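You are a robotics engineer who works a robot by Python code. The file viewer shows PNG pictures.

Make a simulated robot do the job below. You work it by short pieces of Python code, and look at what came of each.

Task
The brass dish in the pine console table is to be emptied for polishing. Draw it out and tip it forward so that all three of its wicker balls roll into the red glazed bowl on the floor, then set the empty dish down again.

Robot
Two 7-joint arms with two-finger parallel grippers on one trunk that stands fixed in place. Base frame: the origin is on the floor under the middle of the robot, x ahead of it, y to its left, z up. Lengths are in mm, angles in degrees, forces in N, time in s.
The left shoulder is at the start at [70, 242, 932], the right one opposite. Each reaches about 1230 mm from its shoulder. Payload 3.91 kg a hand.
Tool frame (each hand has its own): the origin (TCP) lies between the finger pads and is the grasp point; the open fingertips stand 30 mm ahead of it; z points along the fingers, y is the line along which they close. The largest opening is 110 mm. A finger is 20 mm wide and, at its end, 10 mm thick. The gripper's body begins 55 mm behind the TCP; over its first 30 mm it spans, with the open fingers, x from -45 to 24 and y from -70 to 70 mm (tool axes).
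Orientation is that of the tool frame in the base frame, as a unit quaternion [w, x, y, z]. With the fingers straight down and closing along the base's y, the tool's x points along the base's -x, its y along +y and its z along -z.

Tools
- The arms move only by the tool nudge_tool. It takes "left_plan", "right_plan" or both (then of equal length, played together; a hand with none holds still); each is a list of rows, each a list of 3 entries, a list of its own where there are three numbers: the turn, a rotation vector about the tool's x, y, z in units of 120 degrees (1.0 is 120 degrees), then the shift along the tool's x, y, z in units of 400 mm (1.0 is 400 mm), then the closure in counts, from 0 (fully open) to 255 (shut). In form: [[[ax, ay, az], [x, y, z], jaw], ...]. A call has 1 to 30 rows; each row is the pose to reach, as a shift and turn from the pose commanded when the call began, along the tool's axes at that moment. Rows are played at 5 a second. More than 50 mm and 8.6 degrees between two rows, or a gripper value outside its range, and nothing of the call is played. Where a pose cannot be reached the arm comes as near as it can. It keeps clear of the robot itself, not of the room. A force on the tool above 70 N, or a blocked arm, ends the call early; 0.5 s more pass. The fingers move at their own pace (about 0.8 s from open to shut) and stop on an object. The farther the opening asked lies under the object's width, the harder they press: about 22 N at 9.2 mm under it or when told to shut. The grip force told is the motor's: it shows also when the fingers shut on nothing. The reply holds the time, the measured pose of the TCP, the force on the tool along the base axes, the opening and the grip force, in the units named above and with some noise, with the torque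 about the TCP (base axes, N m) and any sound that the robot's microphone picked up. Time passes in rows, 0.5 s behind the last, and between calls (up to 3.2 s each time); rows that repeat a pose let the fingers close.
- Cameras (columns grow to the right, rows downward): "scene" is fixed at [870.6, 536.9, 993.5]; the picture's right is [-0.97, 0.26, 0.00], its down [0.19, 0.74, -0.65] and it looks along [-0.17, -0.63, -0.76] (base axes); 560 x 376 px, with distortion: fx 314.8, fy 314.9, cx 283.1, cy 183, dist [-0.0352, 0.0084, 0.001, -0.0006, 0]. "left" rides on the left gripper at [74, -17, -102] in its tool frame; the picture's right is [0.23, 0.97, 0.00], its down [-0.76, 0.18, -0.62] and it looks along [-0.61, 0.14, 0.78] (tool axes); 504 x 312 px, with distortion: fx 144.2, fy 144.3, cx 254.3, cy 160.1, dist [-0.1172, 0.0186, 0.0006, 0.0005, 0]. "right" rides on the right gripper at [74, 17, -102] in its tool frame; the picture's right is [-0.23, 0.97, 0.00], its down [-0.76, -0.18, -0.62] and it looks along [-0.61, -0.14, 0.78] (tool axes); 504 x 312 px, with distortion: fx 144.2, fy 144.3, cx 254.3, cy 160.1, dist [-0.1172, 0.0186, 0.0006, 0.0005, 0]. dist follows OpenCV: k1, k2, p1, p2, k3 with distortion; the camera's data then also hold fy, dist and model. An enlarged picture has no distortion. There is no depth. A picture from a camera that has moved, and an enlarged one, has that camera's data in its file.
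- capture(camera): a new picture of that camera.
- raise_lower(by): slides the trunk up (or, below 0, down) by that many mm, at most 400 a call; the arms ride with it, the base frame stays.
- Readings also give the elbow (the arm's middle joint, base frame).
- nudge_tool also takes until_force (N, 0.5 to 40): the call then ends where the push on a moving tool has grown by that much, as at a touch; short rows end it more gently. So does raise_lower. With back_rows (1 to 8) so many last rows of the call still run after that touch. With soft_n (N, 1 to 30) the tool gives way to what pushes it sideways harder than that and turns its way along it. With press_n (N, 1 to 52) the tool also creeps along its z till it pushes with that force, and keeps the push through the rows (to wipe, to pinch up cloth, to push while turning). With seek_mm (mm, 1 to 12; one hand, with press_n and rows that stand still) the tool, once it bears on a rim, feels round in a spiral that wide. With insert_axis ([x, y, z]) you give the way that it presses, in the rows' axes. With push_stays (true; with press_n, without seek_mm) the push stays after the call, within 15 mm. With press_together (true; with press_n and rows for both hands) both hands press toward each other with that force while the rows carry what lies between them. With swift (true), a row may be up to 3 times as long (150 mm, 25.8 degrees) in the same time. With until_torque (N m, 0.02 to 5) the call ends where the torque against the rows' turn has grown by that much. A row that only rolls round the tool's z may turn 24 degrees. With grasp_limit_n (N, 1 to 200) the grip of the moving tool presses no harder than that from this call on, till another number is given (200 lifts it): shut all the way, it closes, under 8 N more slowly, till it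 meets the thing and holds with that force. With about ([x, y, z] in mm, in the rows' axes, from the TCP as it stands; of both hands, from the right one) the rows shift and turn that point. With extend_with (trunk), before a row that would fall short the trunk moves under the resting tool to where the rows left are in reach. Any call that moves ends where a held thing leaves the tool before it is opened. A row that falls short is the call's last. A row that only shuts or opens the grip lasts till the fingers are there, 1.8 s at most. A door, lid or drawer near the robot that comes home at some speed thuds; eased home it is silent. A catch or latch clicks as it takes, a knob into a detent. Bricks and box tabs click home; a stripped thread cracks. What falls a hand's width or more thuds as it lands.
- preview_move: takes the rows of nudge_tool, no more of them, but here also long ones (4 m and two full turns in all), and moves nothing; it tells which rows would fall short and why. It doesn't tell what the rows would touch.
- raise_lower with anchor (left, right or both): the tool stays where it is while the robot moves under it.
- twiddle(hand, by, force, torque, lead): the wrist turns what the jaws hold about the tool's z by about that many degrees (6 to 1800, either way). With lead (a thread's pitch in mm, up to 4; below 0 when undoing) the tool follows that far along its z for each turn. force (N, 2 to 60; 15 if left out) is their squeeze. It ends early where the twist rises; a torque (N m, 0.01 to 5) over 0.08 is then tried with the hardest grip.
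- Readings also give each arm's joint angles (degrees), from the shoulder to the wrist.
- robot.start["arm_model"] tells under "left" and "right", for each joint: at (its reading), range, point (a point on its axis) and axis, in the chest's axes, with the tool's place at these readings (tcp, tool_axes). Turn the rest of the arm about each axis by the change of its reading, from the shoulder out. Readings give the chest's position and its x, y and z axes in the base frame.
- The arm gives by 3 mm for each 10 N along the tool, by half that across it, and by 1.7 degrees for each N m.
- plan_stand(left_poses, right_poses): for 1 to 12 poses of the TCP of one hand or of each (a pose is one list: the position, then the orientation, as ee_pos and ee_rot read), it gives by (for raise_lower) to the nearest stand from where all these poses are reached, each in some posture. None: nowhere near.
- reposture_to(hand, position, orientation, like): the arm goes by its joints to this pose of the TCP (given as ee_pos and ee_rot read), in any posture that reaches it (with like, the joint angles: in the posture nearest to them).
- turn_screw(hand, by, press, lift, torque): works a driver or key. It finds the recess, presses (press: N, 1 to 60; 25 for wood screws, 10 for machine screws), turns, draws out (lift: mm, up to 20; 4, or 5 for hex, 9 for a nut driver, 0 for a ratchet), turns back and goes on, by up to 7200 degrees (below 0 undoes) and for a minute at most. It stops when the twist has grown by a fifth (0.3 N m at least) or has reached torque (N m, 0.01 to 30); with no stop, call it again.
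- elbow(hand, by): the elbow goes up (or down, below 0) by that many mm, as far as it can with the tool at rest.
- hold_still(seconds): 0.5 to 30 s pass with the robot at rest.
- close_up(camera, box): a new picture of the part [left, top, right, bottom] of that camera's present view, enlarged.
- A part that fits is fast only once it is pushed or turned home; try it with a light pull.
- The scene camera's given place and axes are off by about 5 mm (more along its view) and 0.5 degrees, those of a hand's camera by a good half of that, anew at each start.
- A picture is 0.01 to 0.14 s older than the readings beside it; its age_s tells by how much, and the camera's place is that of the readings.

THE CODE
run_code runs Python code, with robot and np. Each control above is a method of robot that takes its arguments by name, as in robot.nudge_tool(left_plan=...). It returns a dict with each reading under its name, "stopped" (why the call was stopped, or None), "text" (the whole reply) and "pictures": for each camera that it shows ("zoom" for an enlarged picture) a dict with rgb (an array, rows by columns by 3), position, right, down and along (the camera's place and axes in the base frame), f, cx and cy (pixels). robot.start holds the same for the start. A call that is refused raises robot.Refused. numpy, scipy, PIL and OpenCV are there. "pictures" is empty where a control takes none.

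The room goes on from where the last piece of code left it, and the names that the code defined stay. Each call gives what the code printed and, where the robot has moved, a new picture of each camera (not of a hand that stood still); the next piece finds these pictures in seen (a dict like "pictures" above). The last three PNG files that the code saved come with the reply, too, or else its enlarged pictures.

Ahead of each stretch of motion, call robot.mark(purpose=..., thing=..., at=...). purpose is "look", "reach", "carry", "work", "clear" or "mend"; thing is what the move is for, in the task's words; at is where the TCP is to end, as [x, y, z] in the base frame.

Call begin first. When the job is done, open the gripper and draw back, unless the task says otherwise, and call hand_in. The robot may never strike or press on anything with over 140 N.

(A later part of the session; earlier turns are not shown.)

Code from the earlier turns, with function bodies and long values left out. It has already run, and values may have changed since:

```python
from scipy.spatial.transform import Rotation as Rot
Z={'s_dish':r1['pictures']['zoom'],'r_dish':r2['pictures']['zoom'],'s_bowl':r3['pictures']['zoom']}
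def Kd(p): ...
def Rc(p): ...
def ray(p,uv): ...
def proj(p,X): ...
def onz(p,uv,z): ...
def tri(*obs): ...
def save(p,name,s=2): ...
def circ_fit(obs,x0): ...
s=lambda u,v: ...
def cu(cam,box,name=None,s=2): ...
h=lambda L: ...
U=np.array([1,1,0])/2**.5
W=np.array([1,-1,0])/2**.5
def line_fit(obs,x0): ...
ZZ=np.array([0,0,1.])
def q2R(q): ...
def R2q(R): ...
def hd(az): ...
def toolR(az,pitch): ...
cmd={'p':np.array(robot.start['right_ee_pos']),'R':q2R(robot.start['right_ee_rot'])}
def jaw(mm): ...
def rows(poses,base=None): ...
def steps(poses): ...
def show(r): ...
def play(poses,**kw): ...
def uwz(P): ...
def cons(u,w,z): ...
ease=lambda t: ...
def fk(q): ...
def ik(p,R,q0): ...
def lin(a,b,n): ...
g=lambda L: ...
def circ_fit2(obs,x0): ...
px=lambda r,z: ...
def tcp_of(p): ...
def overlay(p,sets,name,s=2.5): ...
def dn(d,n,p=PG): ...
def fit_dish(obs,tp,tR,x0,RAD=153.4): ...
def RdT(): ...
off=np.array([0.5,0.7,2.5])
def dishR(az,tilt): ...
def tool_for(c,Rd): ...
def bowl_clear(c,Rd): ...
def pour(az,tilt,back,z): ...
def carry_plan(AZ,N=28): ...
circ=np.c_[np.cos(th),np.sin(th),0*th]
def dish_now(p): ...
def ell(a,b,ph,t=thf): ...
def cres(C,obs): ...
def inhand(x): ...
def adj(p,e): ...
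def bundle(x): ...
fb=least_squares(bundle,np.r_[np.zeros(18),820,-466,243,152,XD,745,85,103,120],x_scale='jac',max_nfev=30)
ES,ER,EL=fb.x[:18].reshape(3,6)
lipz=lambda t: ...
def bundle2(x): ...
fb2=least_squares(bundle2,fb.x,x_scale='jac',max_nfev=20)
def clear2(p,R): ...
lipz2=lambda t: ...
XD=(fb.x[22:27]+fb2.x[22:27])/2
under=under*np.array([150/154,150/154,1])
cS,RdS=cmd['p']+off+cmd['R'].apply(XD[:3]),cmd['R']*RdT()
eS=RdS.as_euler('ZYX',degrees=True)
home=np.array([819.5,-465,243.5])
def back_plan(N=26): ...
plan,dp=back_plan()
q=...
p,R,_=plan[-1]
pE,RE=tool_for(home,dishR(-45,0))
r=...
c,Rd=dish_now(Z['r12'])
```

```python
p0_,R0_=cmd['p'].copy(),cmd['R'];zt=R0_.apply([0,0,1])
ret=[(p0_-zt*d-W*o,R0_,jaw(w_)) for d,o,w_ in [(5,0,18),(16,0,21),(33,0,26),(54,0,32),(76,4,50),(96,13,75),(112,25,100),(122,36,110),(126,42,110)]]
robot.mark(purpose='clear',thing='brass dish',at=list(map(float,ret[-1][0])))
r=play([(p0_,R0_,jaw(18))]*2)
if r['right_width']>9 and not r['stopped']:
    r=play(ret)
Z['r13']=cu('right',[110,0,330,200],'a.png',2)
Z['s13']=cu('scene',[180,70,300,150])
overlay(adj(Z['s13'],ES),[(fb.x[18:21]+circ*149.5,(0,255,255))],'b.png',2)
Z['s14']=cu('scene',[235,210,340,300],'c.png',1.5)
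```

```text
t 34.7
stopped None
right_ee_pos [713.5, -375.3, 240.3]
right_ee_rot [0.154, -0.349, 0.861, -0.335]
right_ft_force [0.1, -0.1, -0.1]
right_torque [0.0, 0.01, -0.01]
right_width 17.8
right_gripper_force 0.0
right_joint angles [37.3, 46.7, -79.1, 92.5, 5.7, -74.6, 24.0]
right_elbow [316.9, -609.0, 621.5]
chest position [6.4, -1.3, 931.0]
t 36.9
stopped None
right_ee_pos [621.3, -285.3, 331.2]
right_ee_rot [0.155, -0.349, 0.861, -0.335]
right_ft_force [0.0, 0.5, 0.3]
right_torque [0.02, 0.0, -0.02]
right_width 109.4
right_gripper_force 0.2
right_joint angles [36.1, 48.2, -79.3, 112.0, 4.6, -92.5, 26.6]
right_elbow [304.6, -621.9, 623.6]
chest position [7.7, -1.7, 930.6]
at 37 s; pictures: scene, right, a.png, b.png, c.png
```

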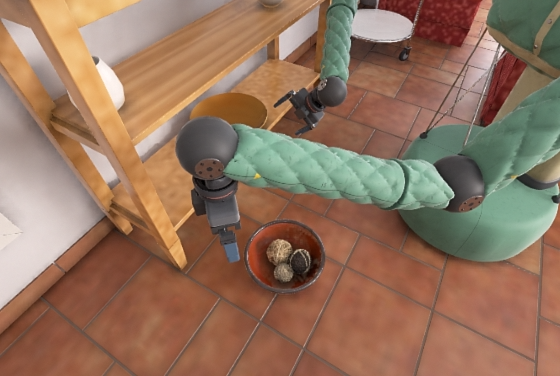

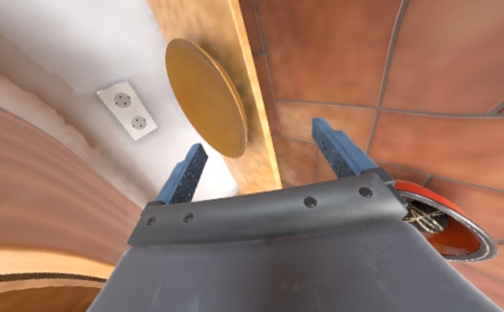

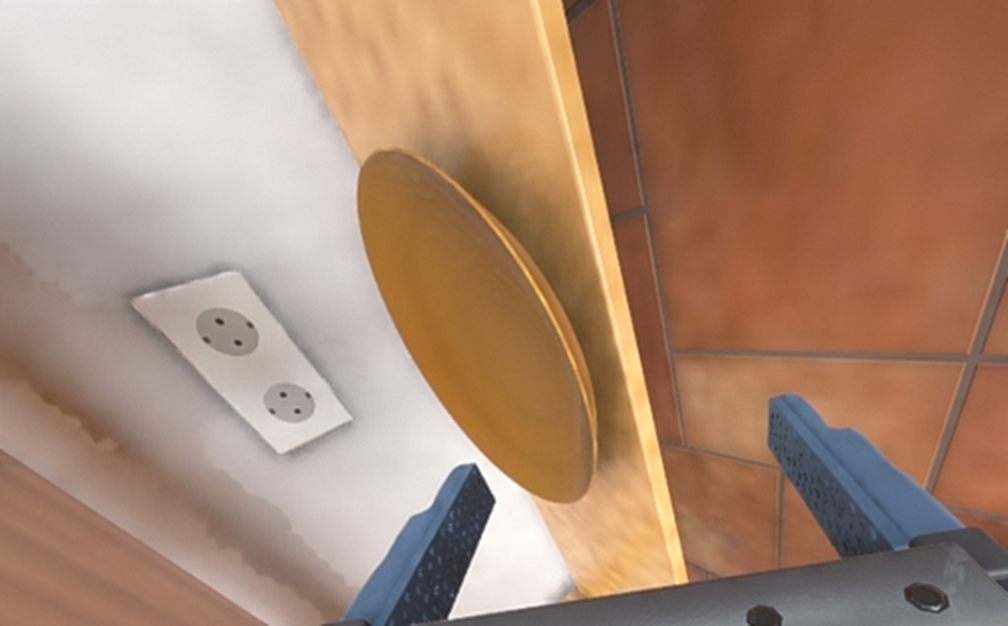

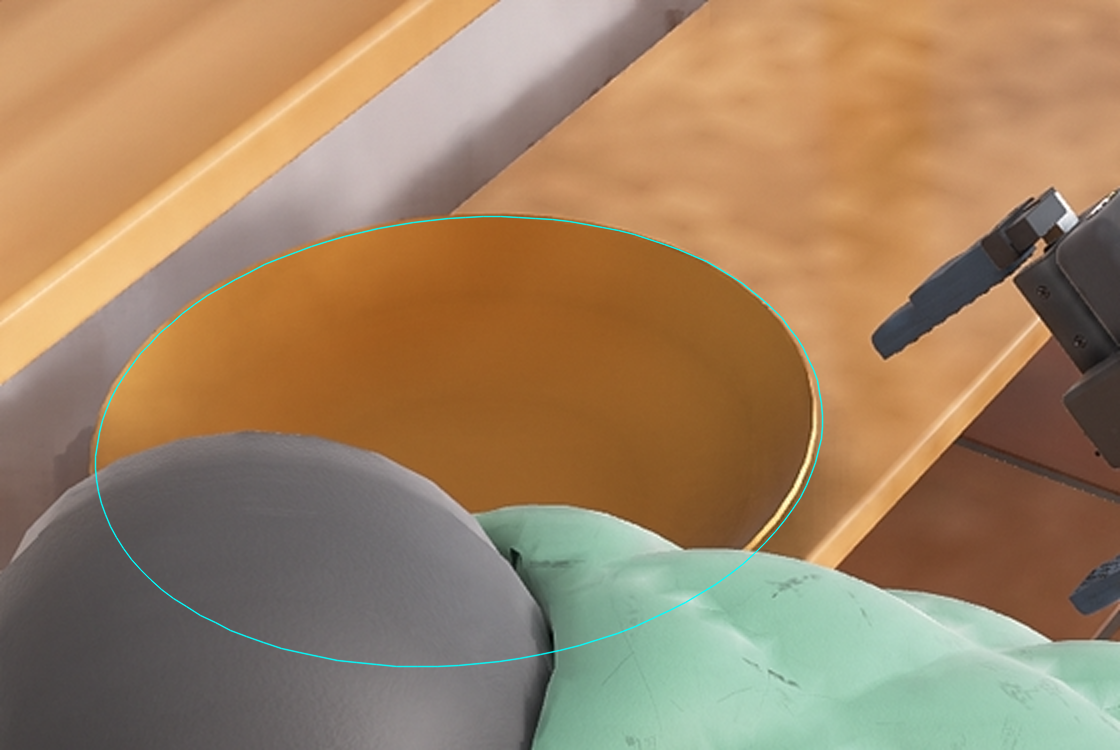

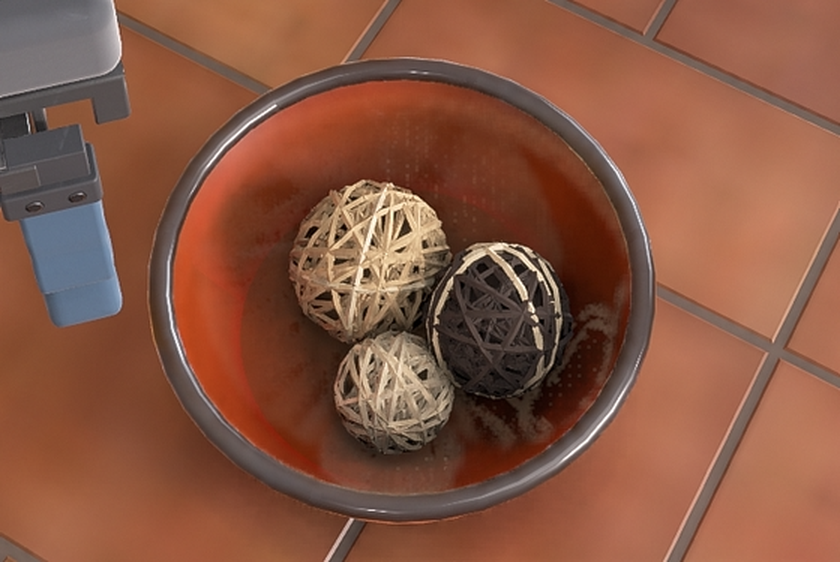

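Request:
hand_in()

```text
Handed in.
```

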